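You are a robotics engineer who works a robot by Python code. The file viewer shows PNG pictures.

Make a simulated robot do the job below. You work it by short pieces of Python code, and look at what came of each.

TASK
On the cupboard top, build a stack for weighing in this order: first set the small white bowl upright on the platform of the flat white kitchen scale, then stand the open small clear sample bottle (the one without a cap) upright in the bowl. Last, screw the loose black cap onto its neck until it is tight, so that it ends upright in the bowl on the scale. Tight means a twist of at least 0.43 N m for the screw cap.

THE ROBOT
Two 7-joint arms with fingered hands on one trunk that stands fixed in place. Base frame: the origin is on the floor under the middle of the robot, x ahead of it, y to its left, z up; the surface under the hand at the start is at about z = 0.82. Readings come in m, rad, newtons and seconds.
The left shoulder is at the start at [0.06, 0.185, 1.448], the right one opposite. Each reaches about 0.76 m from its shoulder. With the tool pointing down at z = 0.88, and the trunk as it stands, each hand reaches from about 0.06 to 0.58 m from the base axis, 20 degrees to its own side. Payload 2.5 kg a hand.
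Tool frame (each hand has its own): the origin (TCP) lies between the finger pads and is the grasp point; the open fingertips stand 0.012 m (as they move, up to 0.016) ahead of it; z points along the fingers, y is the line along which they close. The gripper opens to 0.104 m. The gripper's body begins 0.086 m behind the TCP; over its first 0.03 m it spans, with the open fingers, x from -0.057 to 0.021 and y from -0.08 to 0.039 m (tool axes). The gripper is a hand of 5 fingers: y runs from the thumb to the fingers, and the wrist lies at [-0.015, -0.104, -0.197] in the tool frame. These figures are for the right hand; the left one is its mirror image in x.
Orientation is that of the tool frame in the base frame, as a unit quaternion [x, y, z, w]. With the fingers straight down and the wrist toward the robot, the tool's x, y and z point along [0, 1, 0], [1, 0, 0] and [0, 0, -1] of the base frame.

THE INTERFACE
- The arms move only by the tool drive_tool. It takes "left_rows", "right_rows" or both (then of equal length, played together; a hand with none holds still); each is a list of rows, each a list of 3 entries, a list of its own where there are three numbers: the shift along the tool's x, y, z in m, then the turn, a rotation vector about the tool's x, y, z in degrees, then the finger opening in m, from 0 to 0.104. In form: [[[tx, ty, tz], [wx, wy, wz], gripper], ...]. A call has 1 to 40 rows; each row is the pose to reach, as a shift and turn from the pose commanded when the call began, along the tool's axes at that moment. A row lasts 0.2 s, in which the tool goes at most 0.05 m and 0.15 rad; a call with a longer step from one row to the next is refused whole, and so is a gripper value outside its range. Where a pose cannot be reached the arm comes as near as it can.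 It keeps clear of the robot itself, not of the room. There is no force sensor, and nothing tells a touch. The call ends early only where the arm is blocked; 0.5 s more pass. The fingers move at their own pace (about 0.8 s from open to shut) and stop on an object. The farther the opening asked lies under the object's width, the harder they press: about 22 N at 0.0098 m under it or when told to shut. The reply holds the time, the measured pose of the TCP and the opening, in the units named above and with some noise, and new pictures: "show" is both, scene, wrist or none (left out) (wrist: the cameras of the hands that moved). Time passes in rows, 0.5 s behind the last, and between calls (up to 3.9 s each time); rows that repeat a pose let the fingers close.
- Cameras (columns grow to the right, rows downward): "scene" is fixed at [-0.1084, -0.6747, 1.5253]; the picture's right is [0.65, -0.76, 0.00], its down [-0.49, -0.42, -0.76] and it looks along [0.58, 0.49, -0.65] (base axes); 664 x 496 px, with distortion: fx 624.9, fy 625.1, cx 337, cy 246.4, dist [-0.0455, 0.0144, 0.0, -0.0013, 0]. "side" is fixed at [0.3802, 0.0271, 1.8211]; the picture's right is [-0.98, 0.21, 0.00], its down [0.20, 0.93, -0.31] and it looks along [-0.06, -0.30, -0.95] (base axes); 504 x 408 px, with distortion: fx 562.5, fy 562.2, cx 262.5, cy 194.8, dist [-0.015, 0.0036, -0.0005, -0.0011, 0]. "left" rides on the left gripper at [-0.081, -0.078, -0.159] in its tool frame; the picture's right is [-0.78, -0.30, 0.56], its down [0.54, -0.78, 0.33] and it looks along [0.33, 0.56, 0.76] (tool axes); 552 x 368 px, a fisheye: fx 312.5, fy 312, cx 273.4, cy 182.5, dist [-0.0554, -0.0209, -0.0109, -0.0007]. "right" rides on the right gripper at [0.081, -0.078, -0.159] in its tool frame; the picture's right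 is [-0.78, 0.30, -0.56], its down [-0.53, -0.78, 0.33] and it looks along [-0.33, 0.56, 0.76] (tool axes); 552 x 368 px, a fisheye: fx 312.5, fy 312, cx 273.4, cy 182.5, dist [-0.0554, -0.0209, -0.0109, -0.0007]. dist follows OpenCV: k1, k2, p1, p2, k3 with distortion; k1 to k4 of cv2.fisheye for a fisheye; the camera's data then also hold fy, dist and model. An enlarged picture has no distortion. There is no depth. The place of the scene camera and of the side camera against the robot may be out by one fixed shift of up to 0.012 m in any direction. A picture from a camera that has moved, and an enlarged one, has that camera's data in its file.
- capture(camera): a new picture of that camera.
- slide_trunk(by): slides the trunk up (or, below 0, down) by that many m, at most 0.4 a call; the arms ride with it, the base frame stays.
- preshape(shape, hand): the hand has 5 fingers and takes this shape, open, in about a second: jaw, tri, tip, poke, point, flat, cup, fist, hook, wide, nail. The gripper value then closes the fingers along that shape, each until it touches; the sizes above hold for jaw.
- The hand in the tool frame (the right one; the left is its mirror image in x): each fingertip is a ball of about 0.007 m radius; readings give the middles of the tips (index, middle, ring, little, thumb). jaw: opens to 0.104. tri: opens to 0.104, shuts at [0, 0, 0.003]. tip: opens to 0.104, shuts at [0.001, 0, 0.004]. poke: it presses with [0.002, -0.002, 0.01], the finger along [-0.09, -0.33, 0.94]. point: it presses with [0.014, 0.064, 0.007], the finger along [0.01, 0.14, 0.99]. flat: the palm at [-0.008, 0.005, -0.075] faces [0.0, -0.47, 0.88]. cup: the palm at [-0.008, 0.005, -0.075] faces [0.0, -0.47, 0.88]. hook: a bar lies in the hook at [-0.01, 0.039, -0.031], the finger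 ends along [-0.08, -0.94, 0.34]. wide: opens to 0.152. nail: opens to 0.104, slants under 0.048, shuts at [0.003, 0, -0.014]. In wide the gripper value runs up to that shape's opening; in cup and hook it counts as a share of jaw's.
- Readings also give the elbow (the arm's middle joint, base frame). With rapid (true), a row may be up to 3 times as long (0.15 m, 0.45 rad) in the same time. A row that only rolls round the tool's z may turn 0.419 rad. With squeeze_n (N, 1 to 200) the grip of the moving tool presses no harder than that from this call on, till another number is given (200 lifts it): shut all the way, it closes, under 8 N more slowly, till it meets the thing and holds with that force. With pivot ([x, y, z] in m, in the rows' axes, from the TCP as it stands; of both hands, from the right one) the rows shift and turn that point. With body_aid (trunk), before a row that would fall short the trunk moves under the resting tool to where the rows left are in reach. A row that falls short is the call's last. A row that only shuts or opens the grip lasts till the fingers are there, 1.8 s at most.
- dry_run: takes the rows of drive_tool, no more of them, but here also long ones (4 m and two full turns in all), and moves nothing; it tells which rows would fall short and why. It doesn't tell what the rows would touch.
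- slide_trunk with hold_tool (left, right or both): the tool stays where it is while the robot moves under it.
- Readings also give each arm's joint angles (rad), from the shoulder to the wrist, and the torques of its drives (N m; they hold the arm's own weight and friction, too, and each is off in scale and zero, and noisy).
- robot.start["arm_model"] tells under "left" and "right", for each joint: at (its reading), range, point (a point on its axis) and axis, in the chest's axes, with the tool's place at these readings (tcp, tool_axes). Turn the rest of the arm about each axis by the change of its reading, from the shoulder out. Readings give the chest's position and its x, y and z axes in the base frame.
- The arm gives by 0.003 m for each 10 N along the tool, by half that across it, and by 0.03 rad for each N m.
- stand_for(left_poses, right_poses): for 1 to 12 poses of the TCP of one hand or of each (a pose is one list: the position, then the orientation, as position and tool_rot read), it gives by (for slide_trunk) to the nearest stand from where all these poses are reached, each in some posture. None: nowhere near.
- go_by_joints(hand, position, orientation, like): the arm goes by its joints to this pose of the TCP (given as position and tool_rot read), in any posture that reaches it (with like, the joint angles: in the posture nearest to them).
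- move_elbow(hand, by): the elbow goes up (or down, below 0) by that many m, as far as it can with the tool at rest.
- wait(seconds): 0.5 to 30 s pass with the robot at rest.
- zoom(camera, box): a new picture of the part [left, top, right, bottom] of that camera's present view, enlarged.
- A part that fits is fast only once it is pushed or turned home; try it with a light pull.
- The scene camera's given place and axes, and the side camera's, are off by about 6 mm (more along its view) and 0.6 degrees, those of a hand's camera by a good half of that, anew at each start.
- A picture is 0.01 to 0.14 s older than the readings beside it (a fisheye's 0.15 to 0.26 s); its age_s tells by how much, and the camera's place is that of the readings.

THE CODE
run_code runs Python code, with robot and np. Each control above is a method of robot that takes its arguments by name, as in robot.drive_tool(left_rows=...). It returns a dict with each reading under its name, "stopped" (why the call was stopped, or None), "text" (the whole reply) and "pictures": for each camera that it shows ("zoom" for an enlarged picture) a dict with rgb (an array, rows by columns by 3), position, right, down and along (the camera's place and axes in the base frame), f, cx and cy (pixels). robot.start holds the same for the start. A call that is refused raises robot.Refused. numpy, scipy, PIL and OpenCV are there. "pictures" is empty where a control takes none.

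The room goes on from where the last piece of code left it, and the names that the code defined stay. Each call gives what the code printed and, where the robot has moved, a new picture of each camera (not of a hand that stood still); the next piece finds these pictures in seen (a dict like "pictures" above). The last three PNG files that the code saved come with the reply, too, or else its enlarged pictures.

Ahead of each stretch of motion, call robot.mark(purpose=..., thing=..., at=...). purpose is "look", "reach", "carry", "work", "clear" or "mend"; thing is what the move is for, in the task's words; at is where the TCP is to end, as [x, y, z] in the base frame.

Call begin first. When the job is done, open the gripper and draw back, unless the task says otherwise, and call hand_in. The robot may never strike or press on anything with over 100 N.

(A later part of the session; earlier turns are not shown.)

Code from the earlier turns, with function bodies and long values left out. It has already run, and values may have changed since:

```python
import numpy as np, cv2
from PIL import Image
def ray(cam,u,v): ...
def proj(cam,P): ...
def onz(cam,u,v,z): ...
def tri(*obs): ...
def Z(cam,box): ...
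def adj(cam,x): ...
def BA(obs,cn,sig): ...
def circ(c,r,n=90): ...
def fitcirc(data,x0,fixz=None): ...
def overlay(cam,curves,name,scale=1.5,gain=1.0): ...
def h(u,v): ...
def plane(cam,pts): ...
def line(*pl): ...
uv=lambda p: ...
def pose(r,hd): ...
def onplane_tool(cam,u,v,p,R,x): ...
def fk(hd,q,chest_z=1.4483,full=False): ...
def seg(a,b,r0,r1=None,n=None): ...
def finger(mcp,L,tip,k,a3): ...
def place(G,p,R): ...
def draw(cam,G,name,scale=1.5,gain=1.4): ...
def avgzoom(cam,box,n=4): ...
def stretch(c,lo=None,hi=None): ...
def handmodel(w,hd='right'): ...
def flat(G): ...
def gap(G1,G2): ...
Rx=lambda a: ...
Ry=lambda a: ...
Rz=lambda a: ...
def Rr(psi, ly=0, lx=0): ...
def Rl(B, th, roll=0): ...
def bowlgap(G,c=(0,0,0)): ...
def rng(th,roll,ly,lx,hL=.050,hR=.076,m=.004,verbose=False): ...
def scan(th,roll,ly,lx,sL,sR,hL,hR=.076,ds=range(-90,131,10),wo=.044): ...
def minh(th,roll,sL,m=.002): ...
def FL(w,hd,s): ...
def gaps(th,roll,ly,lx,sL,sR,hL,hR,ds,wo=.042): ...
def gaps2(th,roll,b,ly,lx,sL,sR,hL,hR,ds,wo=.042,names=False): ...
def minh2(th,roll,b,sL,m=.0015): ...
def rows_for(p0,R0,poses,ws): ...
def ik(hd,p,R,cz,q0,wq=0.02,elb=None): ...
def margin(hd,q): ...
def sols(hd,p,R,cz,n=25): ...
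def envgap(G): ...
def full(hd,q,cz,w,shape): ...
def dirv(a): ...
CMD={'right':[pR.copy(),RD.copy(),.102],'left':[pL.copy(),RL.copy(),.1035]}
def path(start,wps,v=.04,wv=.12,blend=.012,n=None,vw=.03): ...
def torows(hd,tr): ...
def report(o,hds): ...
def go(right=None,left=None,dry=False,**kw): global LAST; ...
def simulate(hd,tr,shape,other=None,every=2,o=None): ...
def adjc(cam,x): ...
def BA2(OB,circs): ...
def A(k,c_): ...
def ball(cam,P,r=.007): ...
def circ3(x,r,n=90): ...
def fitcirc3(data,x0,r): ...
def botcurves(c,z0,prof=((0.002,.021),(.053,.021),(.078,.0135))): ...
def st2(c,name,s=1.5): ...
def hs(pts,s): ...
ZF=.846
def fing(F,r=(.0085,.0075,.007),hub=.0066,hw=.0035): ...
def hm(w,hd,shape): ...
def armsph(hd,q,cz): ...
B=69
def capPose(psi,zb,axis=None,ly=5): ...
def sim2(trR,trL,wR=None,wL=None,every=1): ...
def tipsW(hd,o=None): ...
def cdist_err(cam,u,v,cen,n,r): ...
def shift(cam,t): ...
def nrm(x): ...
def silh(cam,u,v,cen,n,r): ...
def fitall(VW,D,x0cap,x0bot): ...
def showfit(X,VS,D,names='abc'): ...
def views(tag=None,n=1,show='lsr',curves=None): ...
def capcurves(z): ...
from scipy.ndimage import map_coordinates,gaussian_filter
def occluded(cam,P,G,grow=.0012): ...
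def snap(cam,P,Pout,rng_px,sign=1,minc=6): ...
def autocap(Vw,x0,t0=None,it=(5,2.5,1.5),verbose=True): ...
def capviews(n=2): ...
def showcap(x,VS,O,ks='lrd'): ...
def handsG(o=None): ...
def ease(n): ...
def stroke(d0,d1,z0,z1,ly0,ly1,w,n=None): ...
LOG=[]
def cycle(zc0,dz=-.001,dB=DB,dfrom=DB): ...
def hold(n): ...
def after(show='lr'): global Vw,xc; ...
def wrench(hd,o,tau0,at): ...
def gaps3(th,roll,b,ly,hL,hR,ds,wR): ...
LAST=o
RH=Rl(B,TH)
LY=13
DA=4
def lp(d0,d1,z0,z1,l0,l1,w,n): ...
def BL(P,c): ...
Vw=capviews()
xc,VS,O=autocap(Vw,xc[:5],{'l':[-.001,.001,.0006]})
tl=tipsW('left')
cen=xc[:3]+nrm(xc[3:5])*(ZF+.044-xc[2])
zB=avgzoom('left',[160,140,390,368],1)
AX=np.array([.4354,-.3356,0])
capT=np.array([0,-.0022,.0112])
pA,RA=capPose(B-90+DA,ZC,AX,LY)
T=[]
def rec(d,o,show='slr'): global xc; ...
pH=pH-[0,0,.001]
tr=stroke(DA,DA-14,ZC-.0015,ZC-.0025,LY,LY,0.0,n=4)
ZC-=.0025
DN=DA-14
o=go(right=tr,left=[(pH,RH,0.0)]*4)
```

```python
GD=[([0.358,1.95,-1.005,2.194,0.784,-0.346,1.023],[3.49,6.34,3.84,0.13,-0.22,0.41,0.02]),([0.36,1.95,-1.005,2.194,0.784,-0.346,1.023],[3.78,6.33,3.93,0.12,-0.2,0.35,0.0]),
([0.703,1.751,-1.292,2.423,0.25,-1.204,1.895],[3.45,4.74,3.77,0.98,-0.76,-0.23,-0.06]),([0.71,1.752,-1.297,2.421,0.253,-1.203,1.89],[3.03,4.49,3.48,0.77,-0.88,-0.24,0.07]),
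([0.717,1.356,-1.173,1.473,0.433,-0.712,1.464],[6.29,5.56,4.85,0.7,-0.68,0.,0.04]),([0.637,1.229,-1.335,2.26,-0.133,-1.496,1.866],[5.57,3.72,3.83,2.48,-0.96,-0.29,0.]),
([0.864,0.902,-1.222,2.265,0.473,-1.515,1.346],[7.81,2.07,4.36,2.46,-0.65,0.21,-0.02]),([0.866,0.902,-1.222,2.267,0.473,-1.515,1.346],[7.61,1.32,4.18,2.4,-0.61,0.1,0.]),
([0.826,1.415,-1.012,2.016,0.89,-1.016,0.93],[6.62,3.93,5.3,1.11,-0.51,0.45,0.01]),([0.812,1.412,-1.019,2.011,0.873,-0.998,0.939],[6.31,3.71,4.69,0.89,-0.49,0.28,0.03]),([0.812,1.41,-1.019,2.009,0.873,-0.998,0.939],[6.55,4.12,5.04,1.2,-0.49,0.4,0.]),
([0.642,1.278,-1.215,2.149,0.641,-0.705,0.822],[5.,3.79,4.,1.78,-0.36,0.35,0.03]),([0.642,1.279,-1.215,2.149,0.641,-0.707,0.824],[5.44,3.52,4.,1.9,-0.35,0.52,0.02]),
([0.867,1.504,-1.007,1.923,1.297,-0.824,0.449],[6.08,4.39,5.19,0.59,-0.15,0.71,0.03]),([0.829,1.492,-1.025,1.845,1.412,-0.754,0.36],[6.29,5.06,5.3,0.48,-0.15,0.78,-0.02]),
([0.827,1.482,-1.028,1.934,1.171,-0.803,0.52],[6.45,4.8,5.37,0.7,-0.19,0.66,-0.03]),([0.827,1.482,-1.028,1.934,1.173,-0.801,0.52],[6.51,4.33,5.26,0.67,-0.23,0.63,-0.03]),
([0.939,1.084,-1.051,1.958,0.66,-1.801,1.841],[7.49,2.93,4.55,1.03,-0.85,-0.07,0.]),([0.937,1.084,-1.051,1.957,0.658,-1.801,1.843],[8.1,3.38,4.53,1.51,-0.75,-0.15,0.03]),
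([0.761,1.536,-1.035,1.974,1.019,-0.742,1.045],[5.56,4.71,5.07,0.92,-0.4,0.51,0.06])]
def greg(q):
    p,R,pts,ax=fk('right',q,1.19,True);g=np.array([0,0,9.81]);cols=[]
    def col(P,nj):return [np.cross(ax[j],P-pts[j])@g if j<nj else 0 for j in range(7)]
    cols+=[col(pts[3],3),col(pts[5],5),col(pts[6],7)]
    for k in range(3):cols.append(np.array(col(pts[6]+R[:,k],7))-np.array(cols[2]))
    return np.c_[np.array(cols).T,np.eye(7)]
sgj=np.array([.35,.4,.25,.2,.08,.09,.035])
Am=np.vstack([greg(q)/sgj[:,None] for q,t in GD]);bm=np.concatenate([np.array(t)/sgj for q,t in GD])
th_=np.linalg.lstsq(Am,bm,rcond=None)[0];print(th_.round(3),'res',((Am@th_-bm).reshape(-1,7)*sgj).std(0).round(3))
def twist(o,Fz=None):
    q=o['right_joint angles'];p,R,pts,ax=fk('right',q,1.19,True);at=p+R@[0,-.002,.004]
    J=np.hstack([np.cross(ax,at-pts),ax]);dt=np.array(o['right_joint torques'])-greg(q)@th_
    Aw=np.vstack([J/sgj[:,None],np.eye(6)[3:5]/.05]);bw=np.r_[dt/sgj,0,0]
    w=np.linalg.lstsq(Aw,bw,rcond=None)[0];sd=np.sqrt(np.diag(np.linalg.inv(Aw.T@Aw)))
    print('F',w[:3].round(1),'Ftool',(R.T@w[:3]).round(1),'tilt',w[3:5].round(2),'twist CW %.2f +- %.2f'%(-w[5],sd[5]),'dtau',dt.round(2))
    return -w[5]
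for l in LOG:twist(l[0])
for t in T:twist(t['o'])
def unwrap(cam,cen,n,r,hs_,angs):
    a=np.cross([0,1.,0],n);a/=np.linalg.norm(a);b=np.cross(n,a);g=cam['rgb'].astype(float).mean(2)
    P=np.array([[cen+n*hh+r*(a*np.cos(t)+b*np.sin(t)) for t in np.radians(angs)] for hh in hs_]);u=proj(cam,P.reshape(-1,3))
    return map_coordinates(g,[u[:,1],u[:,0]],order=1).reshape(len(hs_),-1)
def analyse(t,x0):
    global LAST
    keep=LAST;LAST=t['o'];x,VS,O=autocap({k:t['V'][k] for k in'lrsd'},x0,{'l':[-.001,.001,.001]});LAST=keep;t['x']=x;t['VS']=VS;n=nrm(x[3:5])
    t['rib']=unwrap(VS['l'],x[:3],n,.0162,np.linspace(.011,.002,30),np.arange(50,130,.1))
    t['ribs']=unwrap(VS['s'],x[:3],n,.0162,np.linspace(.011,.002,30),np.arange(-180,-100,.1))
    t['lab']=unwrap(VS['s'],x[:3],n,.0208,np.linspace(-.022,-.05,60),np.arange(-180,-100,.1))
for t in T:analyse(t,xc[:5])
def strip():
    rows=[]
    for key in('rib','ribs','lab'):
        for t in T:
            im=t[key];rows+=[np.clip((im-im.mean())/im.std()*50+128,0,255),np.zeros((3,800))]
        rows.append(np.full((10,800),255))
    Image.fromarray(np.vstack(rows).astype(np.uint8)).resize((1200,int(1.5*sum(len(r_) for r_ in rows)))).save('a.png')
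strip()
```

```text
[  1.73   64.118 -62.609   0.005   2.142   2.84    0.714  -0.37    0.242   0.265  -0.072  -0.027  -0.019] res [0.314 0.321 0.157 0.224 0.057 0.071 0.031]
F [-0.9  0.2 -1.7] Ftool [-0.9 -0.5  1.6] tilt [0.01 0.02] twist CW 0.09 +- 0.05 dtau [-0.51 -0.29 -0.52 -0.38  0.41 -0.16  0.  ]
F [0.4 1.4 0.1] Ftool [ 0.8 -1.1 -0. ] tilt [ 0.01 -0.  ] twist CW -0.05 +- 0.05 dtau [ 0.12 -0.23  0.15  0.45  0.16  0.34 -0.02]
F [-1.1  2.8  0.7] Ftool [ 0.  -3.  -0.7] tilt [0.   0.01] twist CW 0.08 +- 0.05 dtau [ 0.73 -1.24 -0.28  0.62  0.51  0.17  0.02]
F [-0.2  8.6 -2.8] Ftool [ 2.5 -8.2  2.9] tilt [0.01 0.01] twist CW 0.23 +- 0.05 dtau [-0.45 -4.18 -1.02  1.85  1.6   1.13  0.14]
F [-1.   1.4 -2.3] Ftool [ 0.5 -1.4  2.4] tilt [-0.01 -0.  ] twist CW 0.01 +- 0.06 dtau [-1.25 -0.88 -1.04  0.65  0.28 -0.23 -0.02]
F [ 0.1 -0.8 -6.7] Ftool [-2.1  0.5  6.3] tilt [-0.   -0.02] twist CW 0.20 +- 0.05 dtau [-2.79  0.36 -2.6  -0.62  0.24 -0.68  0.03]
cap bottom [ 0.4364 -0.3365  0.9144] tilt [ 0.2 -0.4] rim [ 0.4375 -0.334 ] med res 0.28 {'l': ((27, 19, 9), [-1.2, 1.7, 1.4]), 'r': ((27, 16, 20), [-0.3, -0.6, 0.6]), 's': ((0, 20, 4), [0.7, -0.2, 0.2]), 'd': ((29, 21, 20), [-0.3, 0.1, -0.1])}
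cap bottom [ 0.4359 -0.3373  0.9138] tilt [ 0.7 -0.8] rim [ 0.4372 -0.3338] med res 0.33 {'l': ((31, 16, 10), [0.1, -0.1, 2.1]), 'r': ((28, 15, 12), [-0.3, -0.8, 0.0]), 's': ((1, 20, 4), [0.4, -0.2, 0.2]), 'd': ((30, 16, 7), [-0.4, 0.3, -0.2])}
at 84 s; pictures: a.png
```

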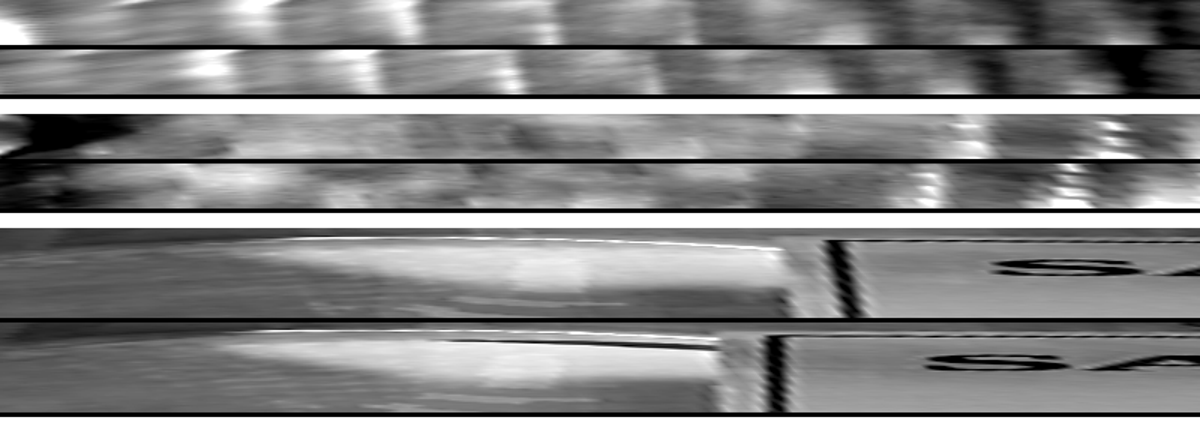

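```python
def turn(dd,dx=0,dz=0,n=3):
    global capT,DN,ZC
    c0=capT.copy();tr=[]
    for u in np.arange(1,n+1)/n:
        capT=c0+[dx*u,0,0];tr.append((*capPose(B-90+DN-dd*u,ZC+dz*u,AX,LY),0.0))
    DN-=dd;ZC+=dz
    o=go(right=tr);rec(DN,o);twist(o);analyse(T[-1],T[-2]['x'][:5])
    tl=tipsW('left');x=T[-1]['x'];cen=x[:3]+nrm(x[3:5])*(ZF+.044-x[2]);print('left tips back/lat/h',BL(tl[0],cen),BL(tl[4],cen))
    a=Image.open('a.png').copy();strip();b=Image.open('a.png').copy();im=Image.new('RGB',(1200,a.size[1]+b.size[1]));im.paste(a,(0,0));im.paste(b,(0,a.size[1]));im.save('a.png')
    return o
o=turn(12,dx=-.0028)
```

```text
right p [ 0.4384 -0.3364  0.9234] err mm [1.2 0.5 2.4] rot err deg [-0.21 -0.02  0.7 ] w 0.0242
   q [ 0.756  1.424 -1.009  2.093  0.691 -1.157  1.662] tau [ 4.43  3.47  3.    0.78 -0.09 -0.18  0.2 ] elbow [0.1082, -0.451, 1.1576]
t 85.0 stopped None chest [-0.0008, 0.0007, 1.1894]
["right joints allow a turn about the tool's z of: [1.92, -0.698]"]
R tips [[0.0079, 0.0161, 0.004], [-0.009, 0.018, 0.0041]] [-0.005, -0.022, 0.0017] L tips [-0.0032, 0.0249, 0.0038] [-0.0013, -0.0237, 0.0017] Lp [0.4363, -0.3342, 0.892] Ltau [9.98, -2.68, 2.96, 2.17, 0.08, -1.25, -0.01]
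F [-0.2  0.8 -4.8] Ftool [-0.6 -0.7  4.8] tilt [-0.01  0.  ] twist CW 0.35 +- 0.05 dtau [-1.61 -0.97 -1.84 -0.24  0.6  -0.38  0.19]
cap bottom [ 0.4359 -0.3369  0.9134] tilt [-0.6  0.4] rim [ 0.4373 -0.3338] med res 0.3 {'l': ((27, 12, 13), [-1.5, 0.6, 1.9]), 'r': ((29, 13, 7), [-0.5, -0.6, 0.0]), 's': ((1, 16, 6), [0.6, -0.4, 0.1]), 'd': ((23, 14, 11), [-0.3, 0.4, -0.2])}
left tips back/lat/h [-0.0023  0.0243  0.0462] [ 0.0011 -0.0242  0.046 ]
at 85 s; pictures: scene, right, side, b.png, c.png, a.png
```

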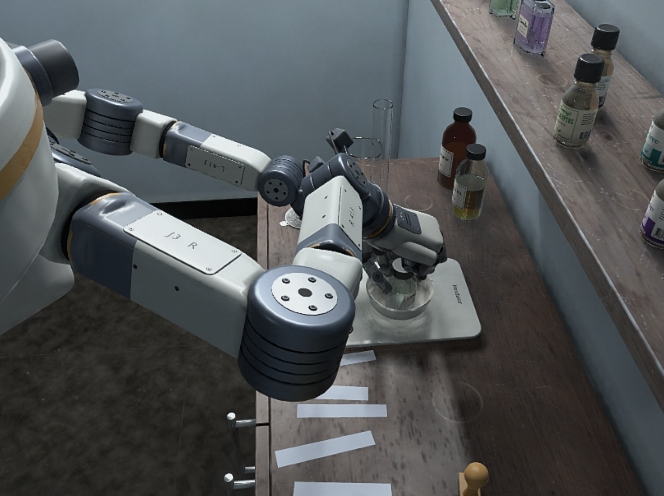

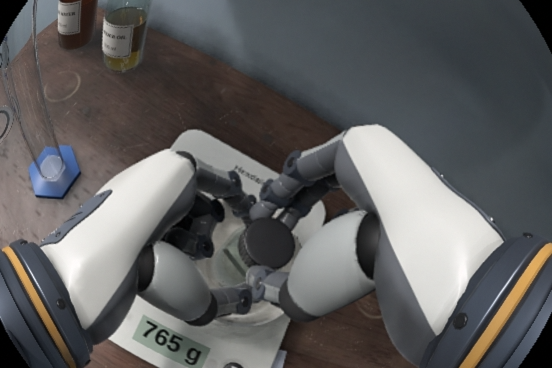

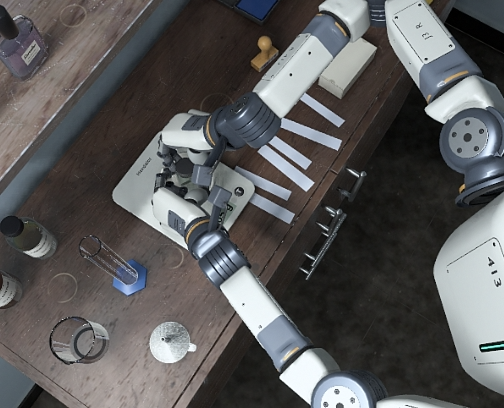

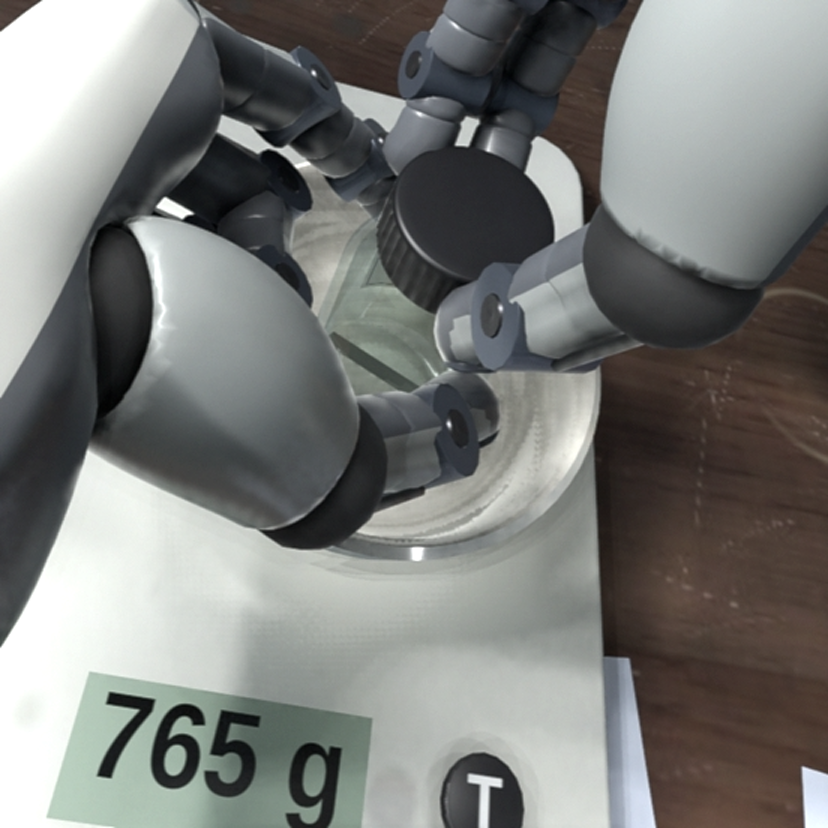

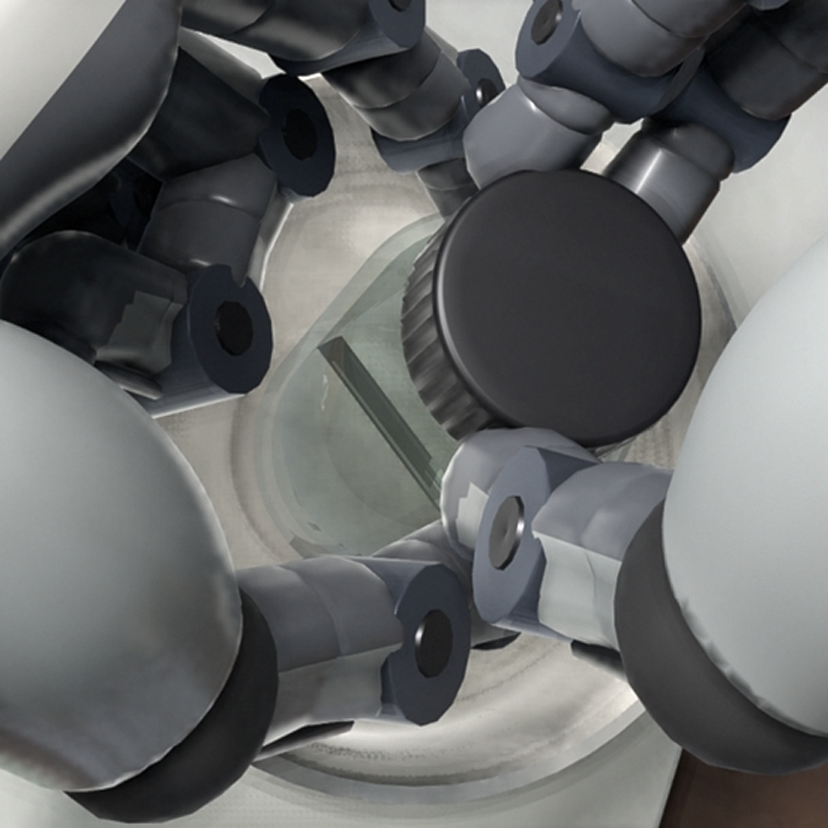

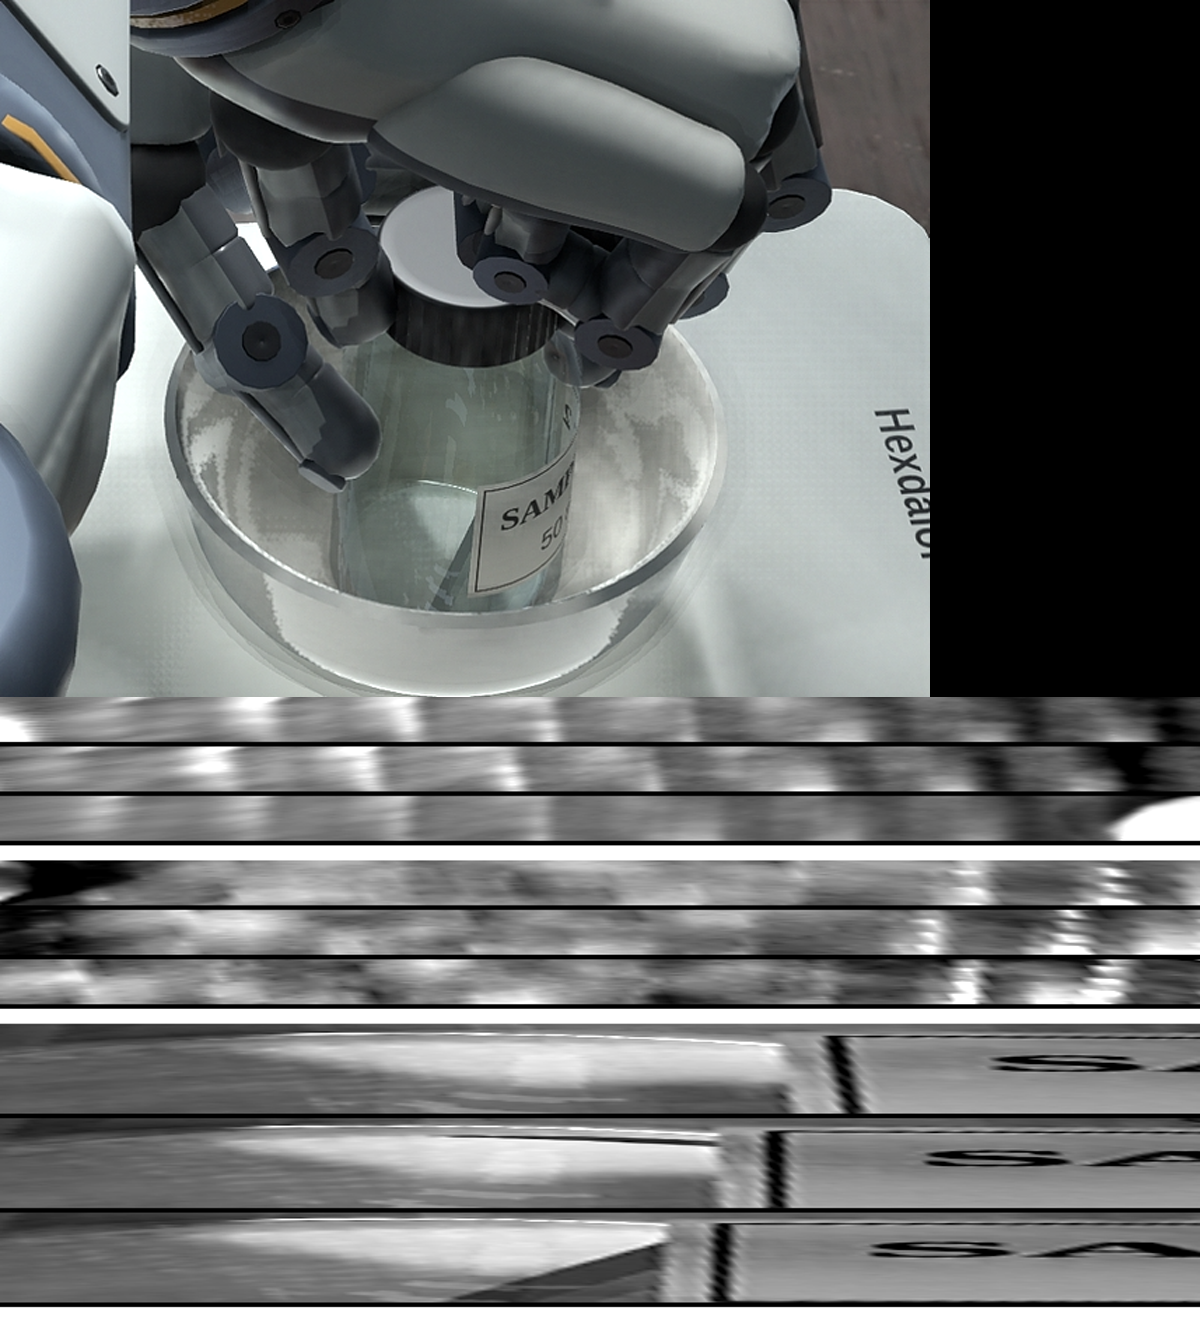

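```python
import inspect
robot.mark(purpose='work',thing='black cap',at=[0.437,-0.337,0.921])
o=turn(11,dx=-0.0005,dz=-0.0003)
```

```text
right p [ 0.4384 -0.3368  0.923 ] err mm [1.1 0.2 2.1] rot err deg [-0.44 -0.09  0.9 ] w 0.0239
   q [ 0.805  1.347 -1.044  2.1    0.637 -1.353  1.841] tau [ 4.36  3.05  2.98  0.48  0.13 -0.15  0.23] elbow [0.119, -0.4452, 1.1409]
t 86.1 stopped None chest [-0.0008, 0.0, 1.1917]
["right joints allow a turn about the tool's z of: [1.571, -0.873]"]
R tips [[0.0089, 0.0169, 0.0031], [-0.0086, 0.0187, 0.0026]] [-0.0038, -0.0216, 0.0022] L tips [0.0005, 0.0255, 0.0037] [0.0009, -0.024, 0.0028] Lp [0.4353, -0.3331, 0.8932] Ltau [8.84, -2.89, 2.25, 2.03, 0.14, -1.05, 0.24]
F [ 0.3  1.  -6.1] Ftool [-0.5 -0.6  6.1] tilt [0.01 0.02] twist CW 0.41 +- 0.05 dtau [-1.99 -0.96 -1.74 -0.67  0.89 -0.22  0.22]
cap bottom [ 0.4354 -0.3371  0.9136] tilt [-1.6  1. ] rim [ 0.437  -0.3337] med res 0.33 {'l': ((22, 9, 12), [-1.3, 1.1, -1.1]), 'r': ((31, 13, 3), [1.0, -1.9, 0.8]), 's': ((0, 13, 15), [0.5, -0.1, 0.2]), 'd': ((21, 5, 9), [-0.5, 0.2, -0.1])}
left tips back/lat/h [0.0015 0.024  0.0447] [ 0.0032 -0.0254  0.0446]
at 86 s; pictures: scene, right, side, b.png, c.png, a.png
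```

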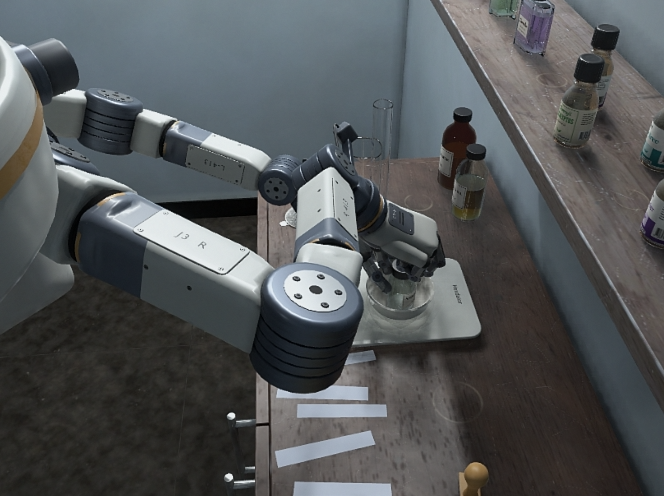

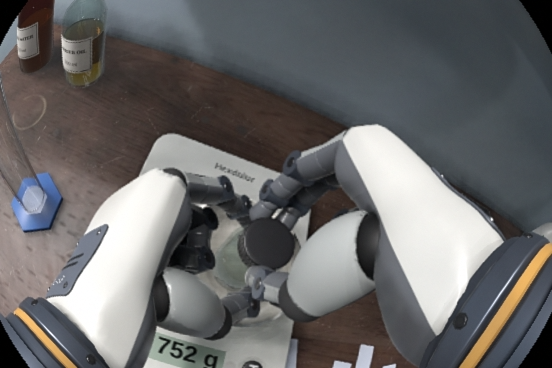

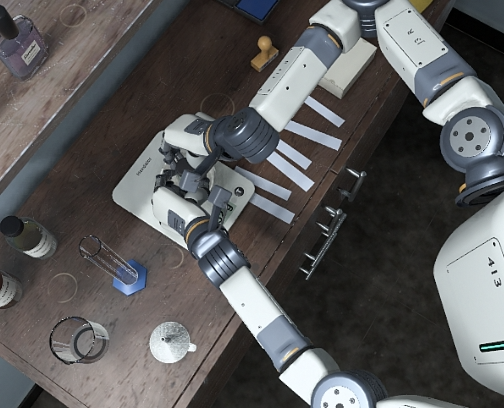

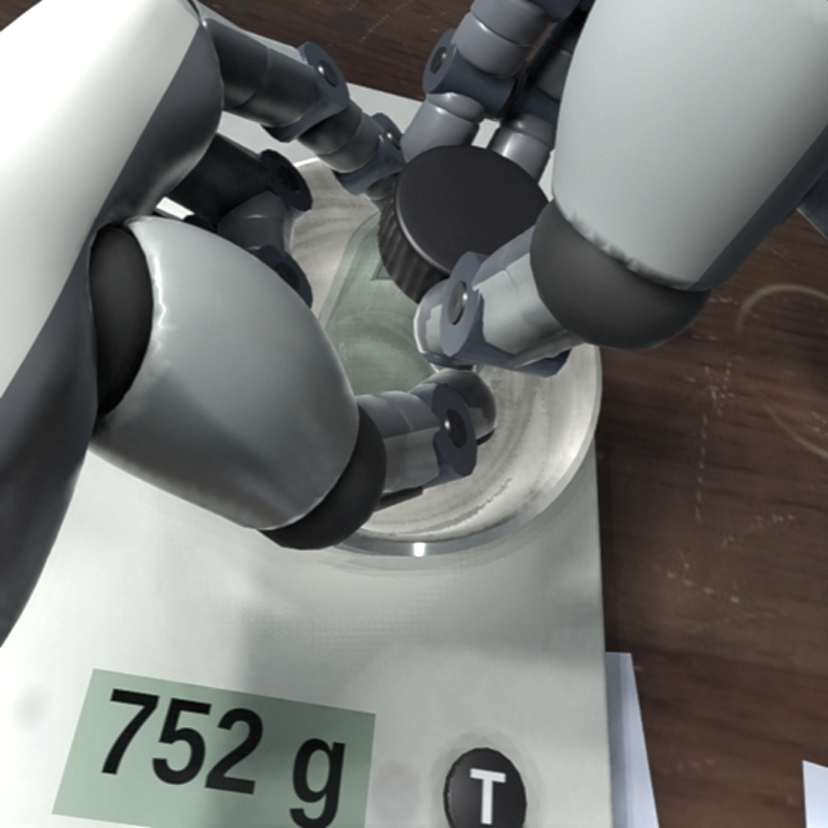

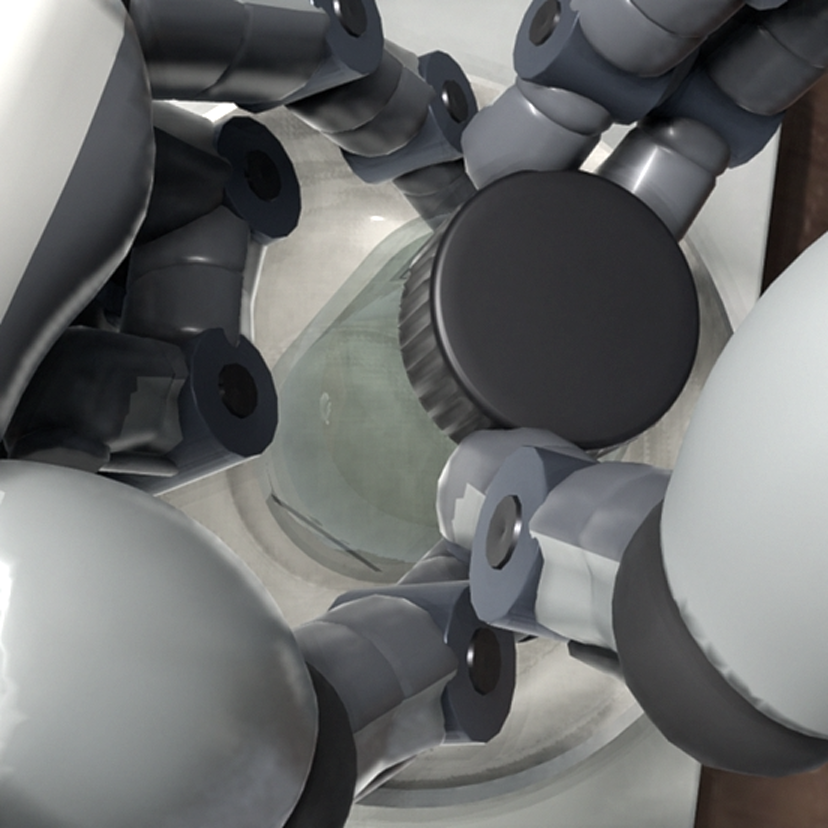

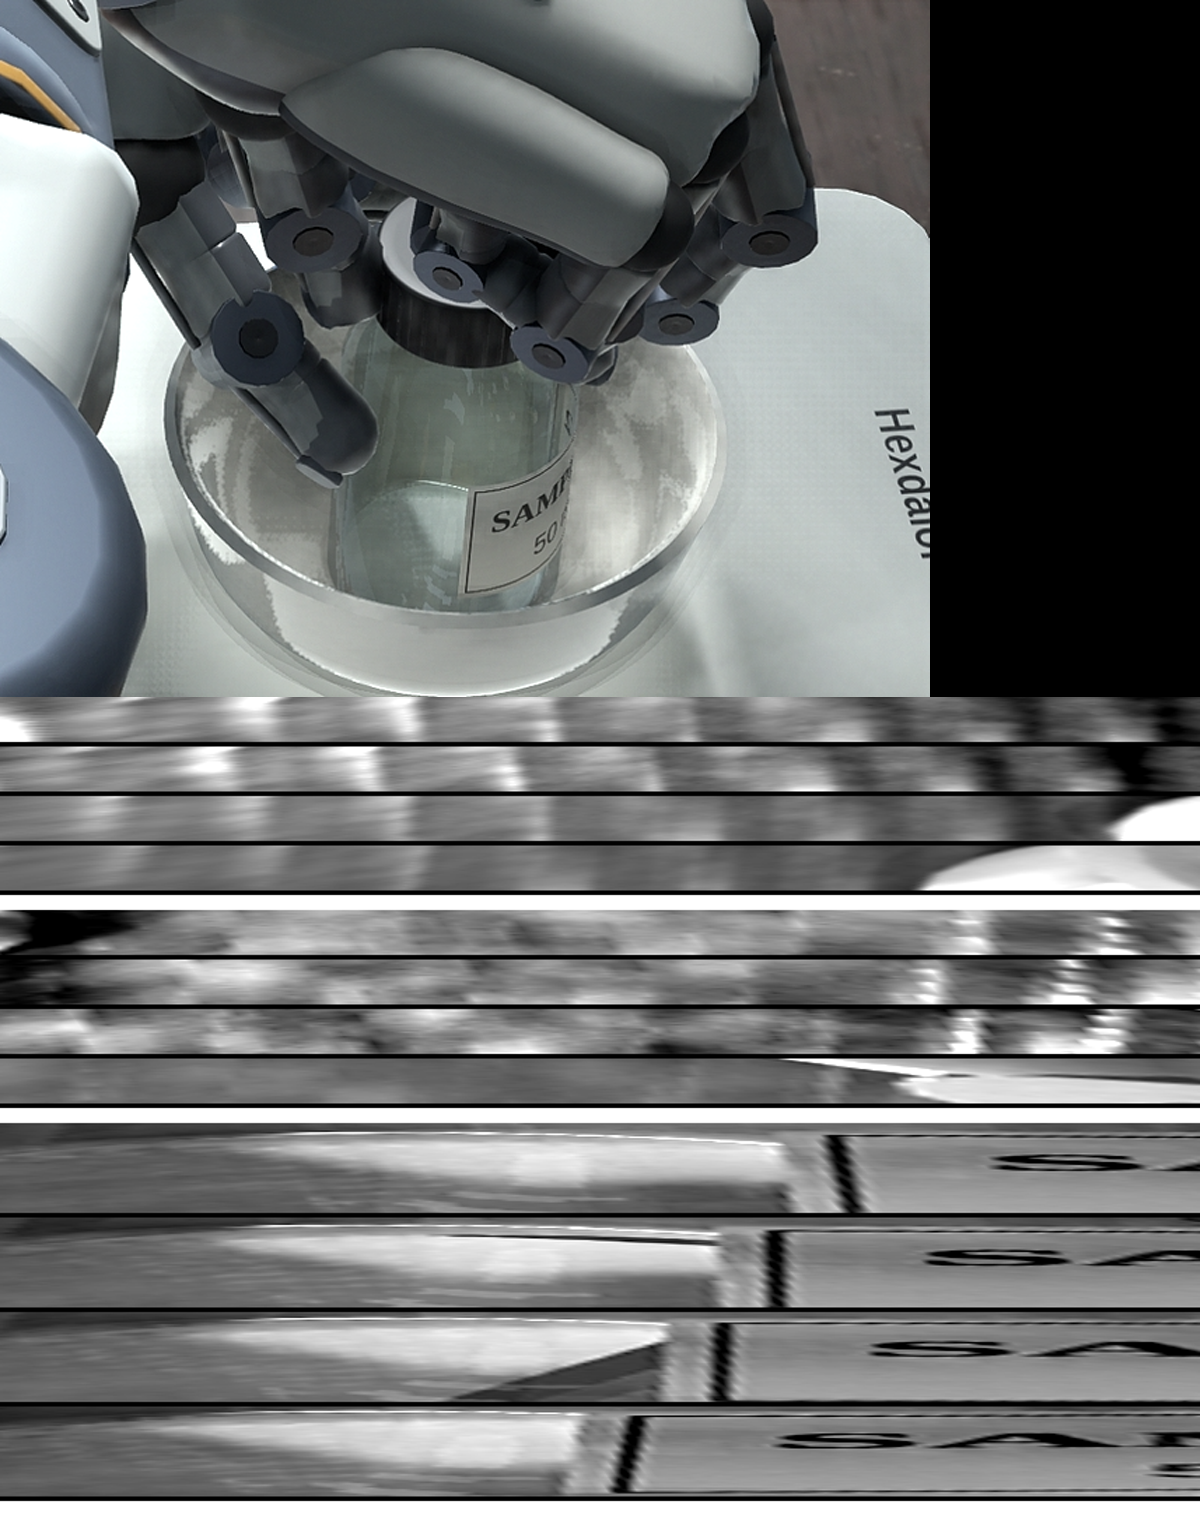

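```python
ims=[]
for key in 'rsl':
    row=[]
    for t in T[1:]:
        x=t['x'];cam=t['VS'][key]
        cur=[circ(np.r_[x[:2],ZF+h],.0205,60) for h in (0.002,.046)]+[circ(x[:3],.0162,40)]
        c=stretch(cam,0,200)
        im=overlay(c,cur,None,600/cam['rgb'].shape[0])
        row.append(im[:600,:600])
    ims.append(np.hstack(row))
Image.fromarray(ims[0]).save('a.png');Image.fromarray(ims[1]).save('b.png');Image.fromarray(ims[2]).save('c.png')
```

```text
at 86 s; pictures: a.png, b.png, c.png
```

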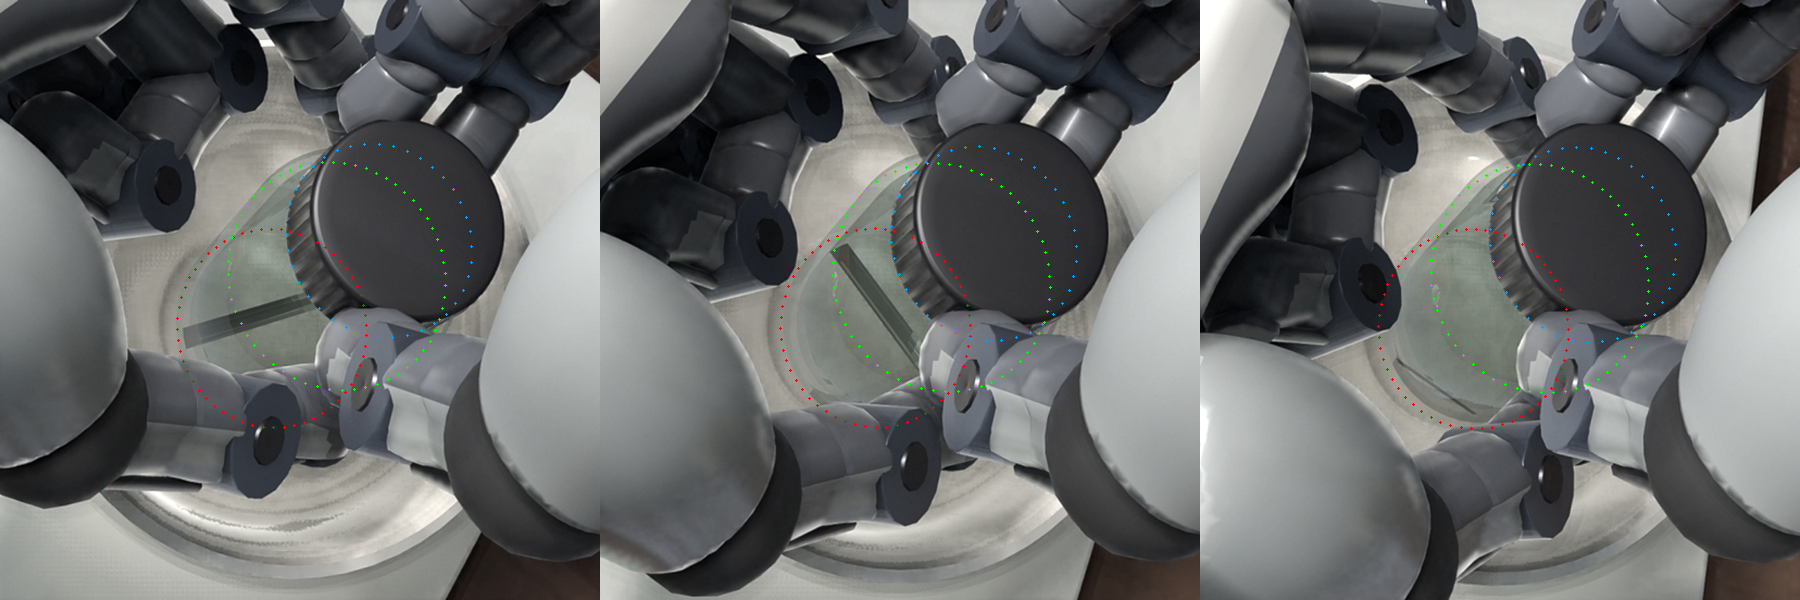

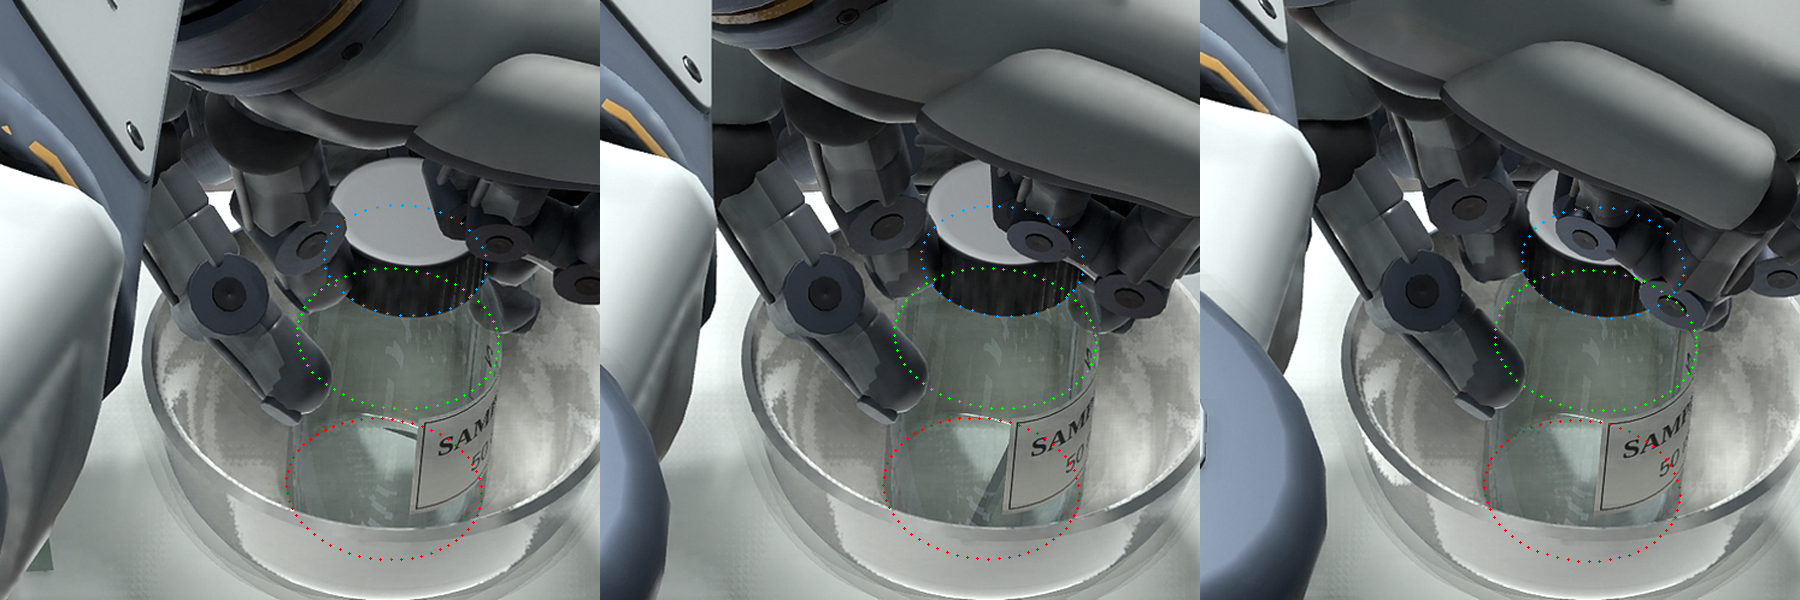

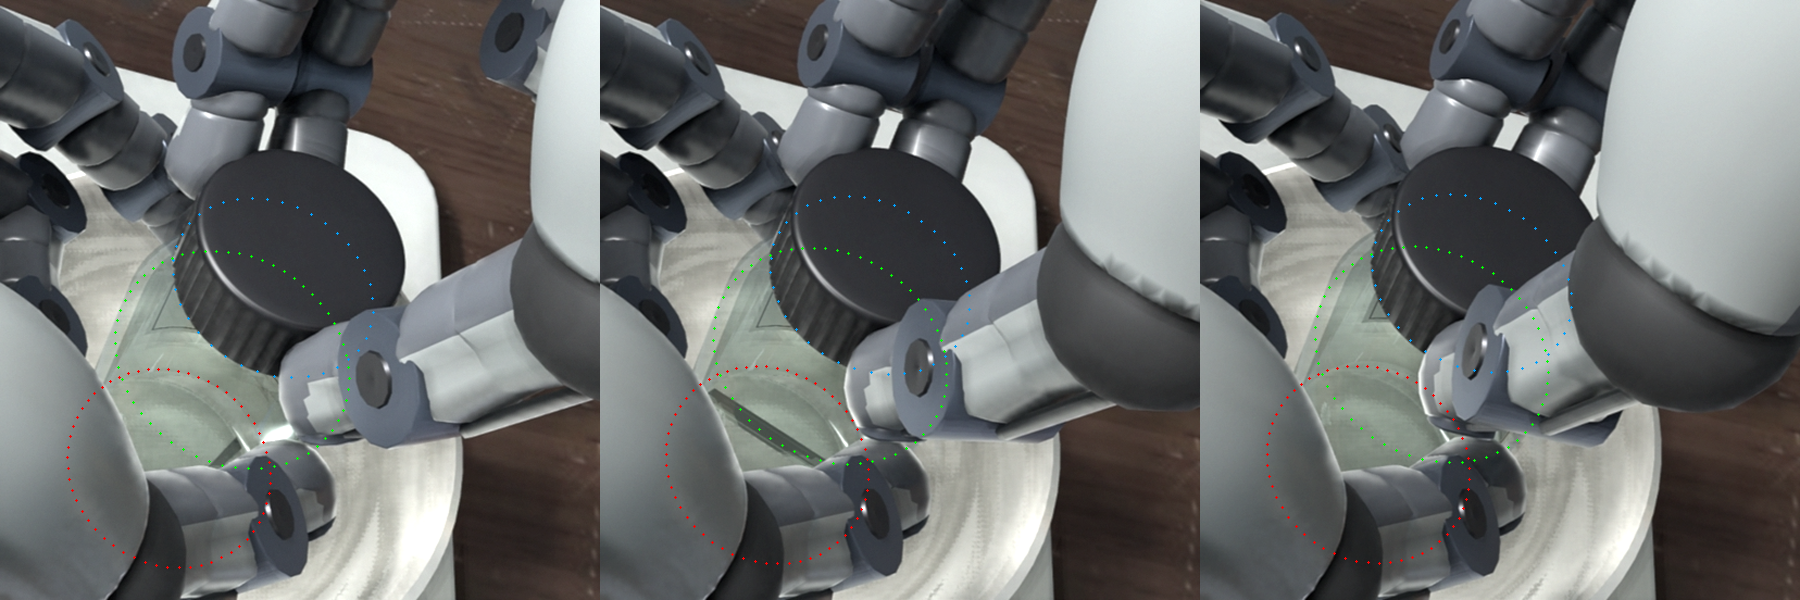

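```python
def avgread(n=12):
    os_=[robot.capture(camera='side') for i in range(n)]
    out={}
    for k in os_[0]:
        try:
            a=np.array([np.array(o_[k],float) for o_ in os_]);out[k]=a.mean(0);out[k+'_sd']=a.std(0)
        except Exception as e: pass
    return out
a=avgread()
for k in a:print(k,np.round(a[k],4).tolist())
print(sgj, th_)
twist(a)
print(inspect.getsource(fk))
```

```text
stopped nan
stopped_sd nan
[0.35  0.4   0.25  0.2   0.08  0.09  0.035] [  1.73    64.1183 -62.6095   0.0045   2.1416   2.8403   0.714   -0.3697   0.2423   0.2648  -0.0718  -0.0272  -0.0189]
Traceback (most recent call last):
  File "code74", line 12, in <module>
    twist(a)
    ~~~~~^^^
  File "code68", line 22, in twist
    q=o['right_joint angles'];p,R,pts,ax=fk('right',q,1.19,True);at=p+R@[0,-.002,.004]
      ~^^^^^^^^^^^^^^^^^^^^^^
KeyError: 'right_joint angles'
at 86 s; pictures: none, as the robot has not moved
```

```python
robot.mark(purpose='work',thing='black cap',at=[0.437,-0.337,0.917])
tr=[]
for dd,dz in [(1,-.002),(3,-.0038),(7,-.0042)]:
    tr.append((*capPose(B-90+DN-dd,ZC+dz,AX,LY),0.0))
DN-=7;ZC-=.0042
o=go(right=tr);rec(DN,o);twist(o);analyse(T[-1],T[-2]['x'][:5])
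def post():
    tl=tipsW('left');x=T[-1]['x'];cen=np.r_[x[:2],ZF+.044];print('left tips back/lat/h',BL(tl[0],cen),BL(tl[4],cen))
    tr_=tipsW('right');print('right tips h over cap bottom',[round(tr_[i][2]-x[2],4) for i in (0,1,4)])
    a=Image.open('a.png').copy();strip();b=Image.open('a.png').copy();im=Image.new('RGB',(1200,a.size[1]+b.size[1]));im.paste(a,(0,0));im.paste(b,(0,a.size[1]));im.save('a.png')
post()
```

```text
right p [ 0.441  -0.3386  0.9193] err mm [ 3.9 -1.4  2.6] rot err deg [-0.32 -0.51  0.47] w 0.0221
   q [ 0.81   1.283 -1.038  2.082  0.602 -1.477  1.951] tau [ 2.79  2.31  1.64  2.81  1.19 -0.4  -0.09] elbow [0.1345, -0.4388, 1.1338]
t 87.2 stopped None chest [-0.0005, 0.0001, 1.1915]
["right joints allow a turn about the tool's z of: [1.396, -1.047]"]
R tips [[0.0069, 0.01, 0.0012], [-0.0106, 0.0162, 0.0024]] [0.0133, -0.0121, 0.0004] L tips [-0.0008, 0.0217, 0.0031] [-0.0048, -0.0276, 0.0034] Lp [0.4351, -0.3344, 0.8918] Ltau [10.36, -2.7, 2.89, 0.74, -0.01, -1.61, 0.29]
F [-6.8  4.5 -4.3] Ftool [-4.6 -7.3  3.3] tilt [-0.   -0.01] twist CW 0.25 +- 0.05 dtau [-3.84 -1.54 -3.01  1.56  1.98 -0.4  -0.1 ]
cap bottom [ 0.4338 -0.3352  0.9179] tilt [-7.7 -5.2] rim [ 0.4366 -0.3316] med res 0.55 {'l': ((0, 3, 14), [-1.0, 0.4, 0.9]), 'r': ((10, 6, 0), [0.8, -8.1, -14.5]), 's': ((0, 2, 38), [0.4, -0.5, 0.1]), 'd': ((3, 7, 10), [-0.4, 2.4, -0.3])}
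left tips back/lat/h [-0.0021  0.0226  0.0446] [-0.004  -0.0267  0.0474]
right tips h over cap bottom [np.float64(0.0019), np.float64(-0.0033), np.float64(0.0039)]
at 87 s; pictures: scene, right, side, b.png, c.png, a.png
```

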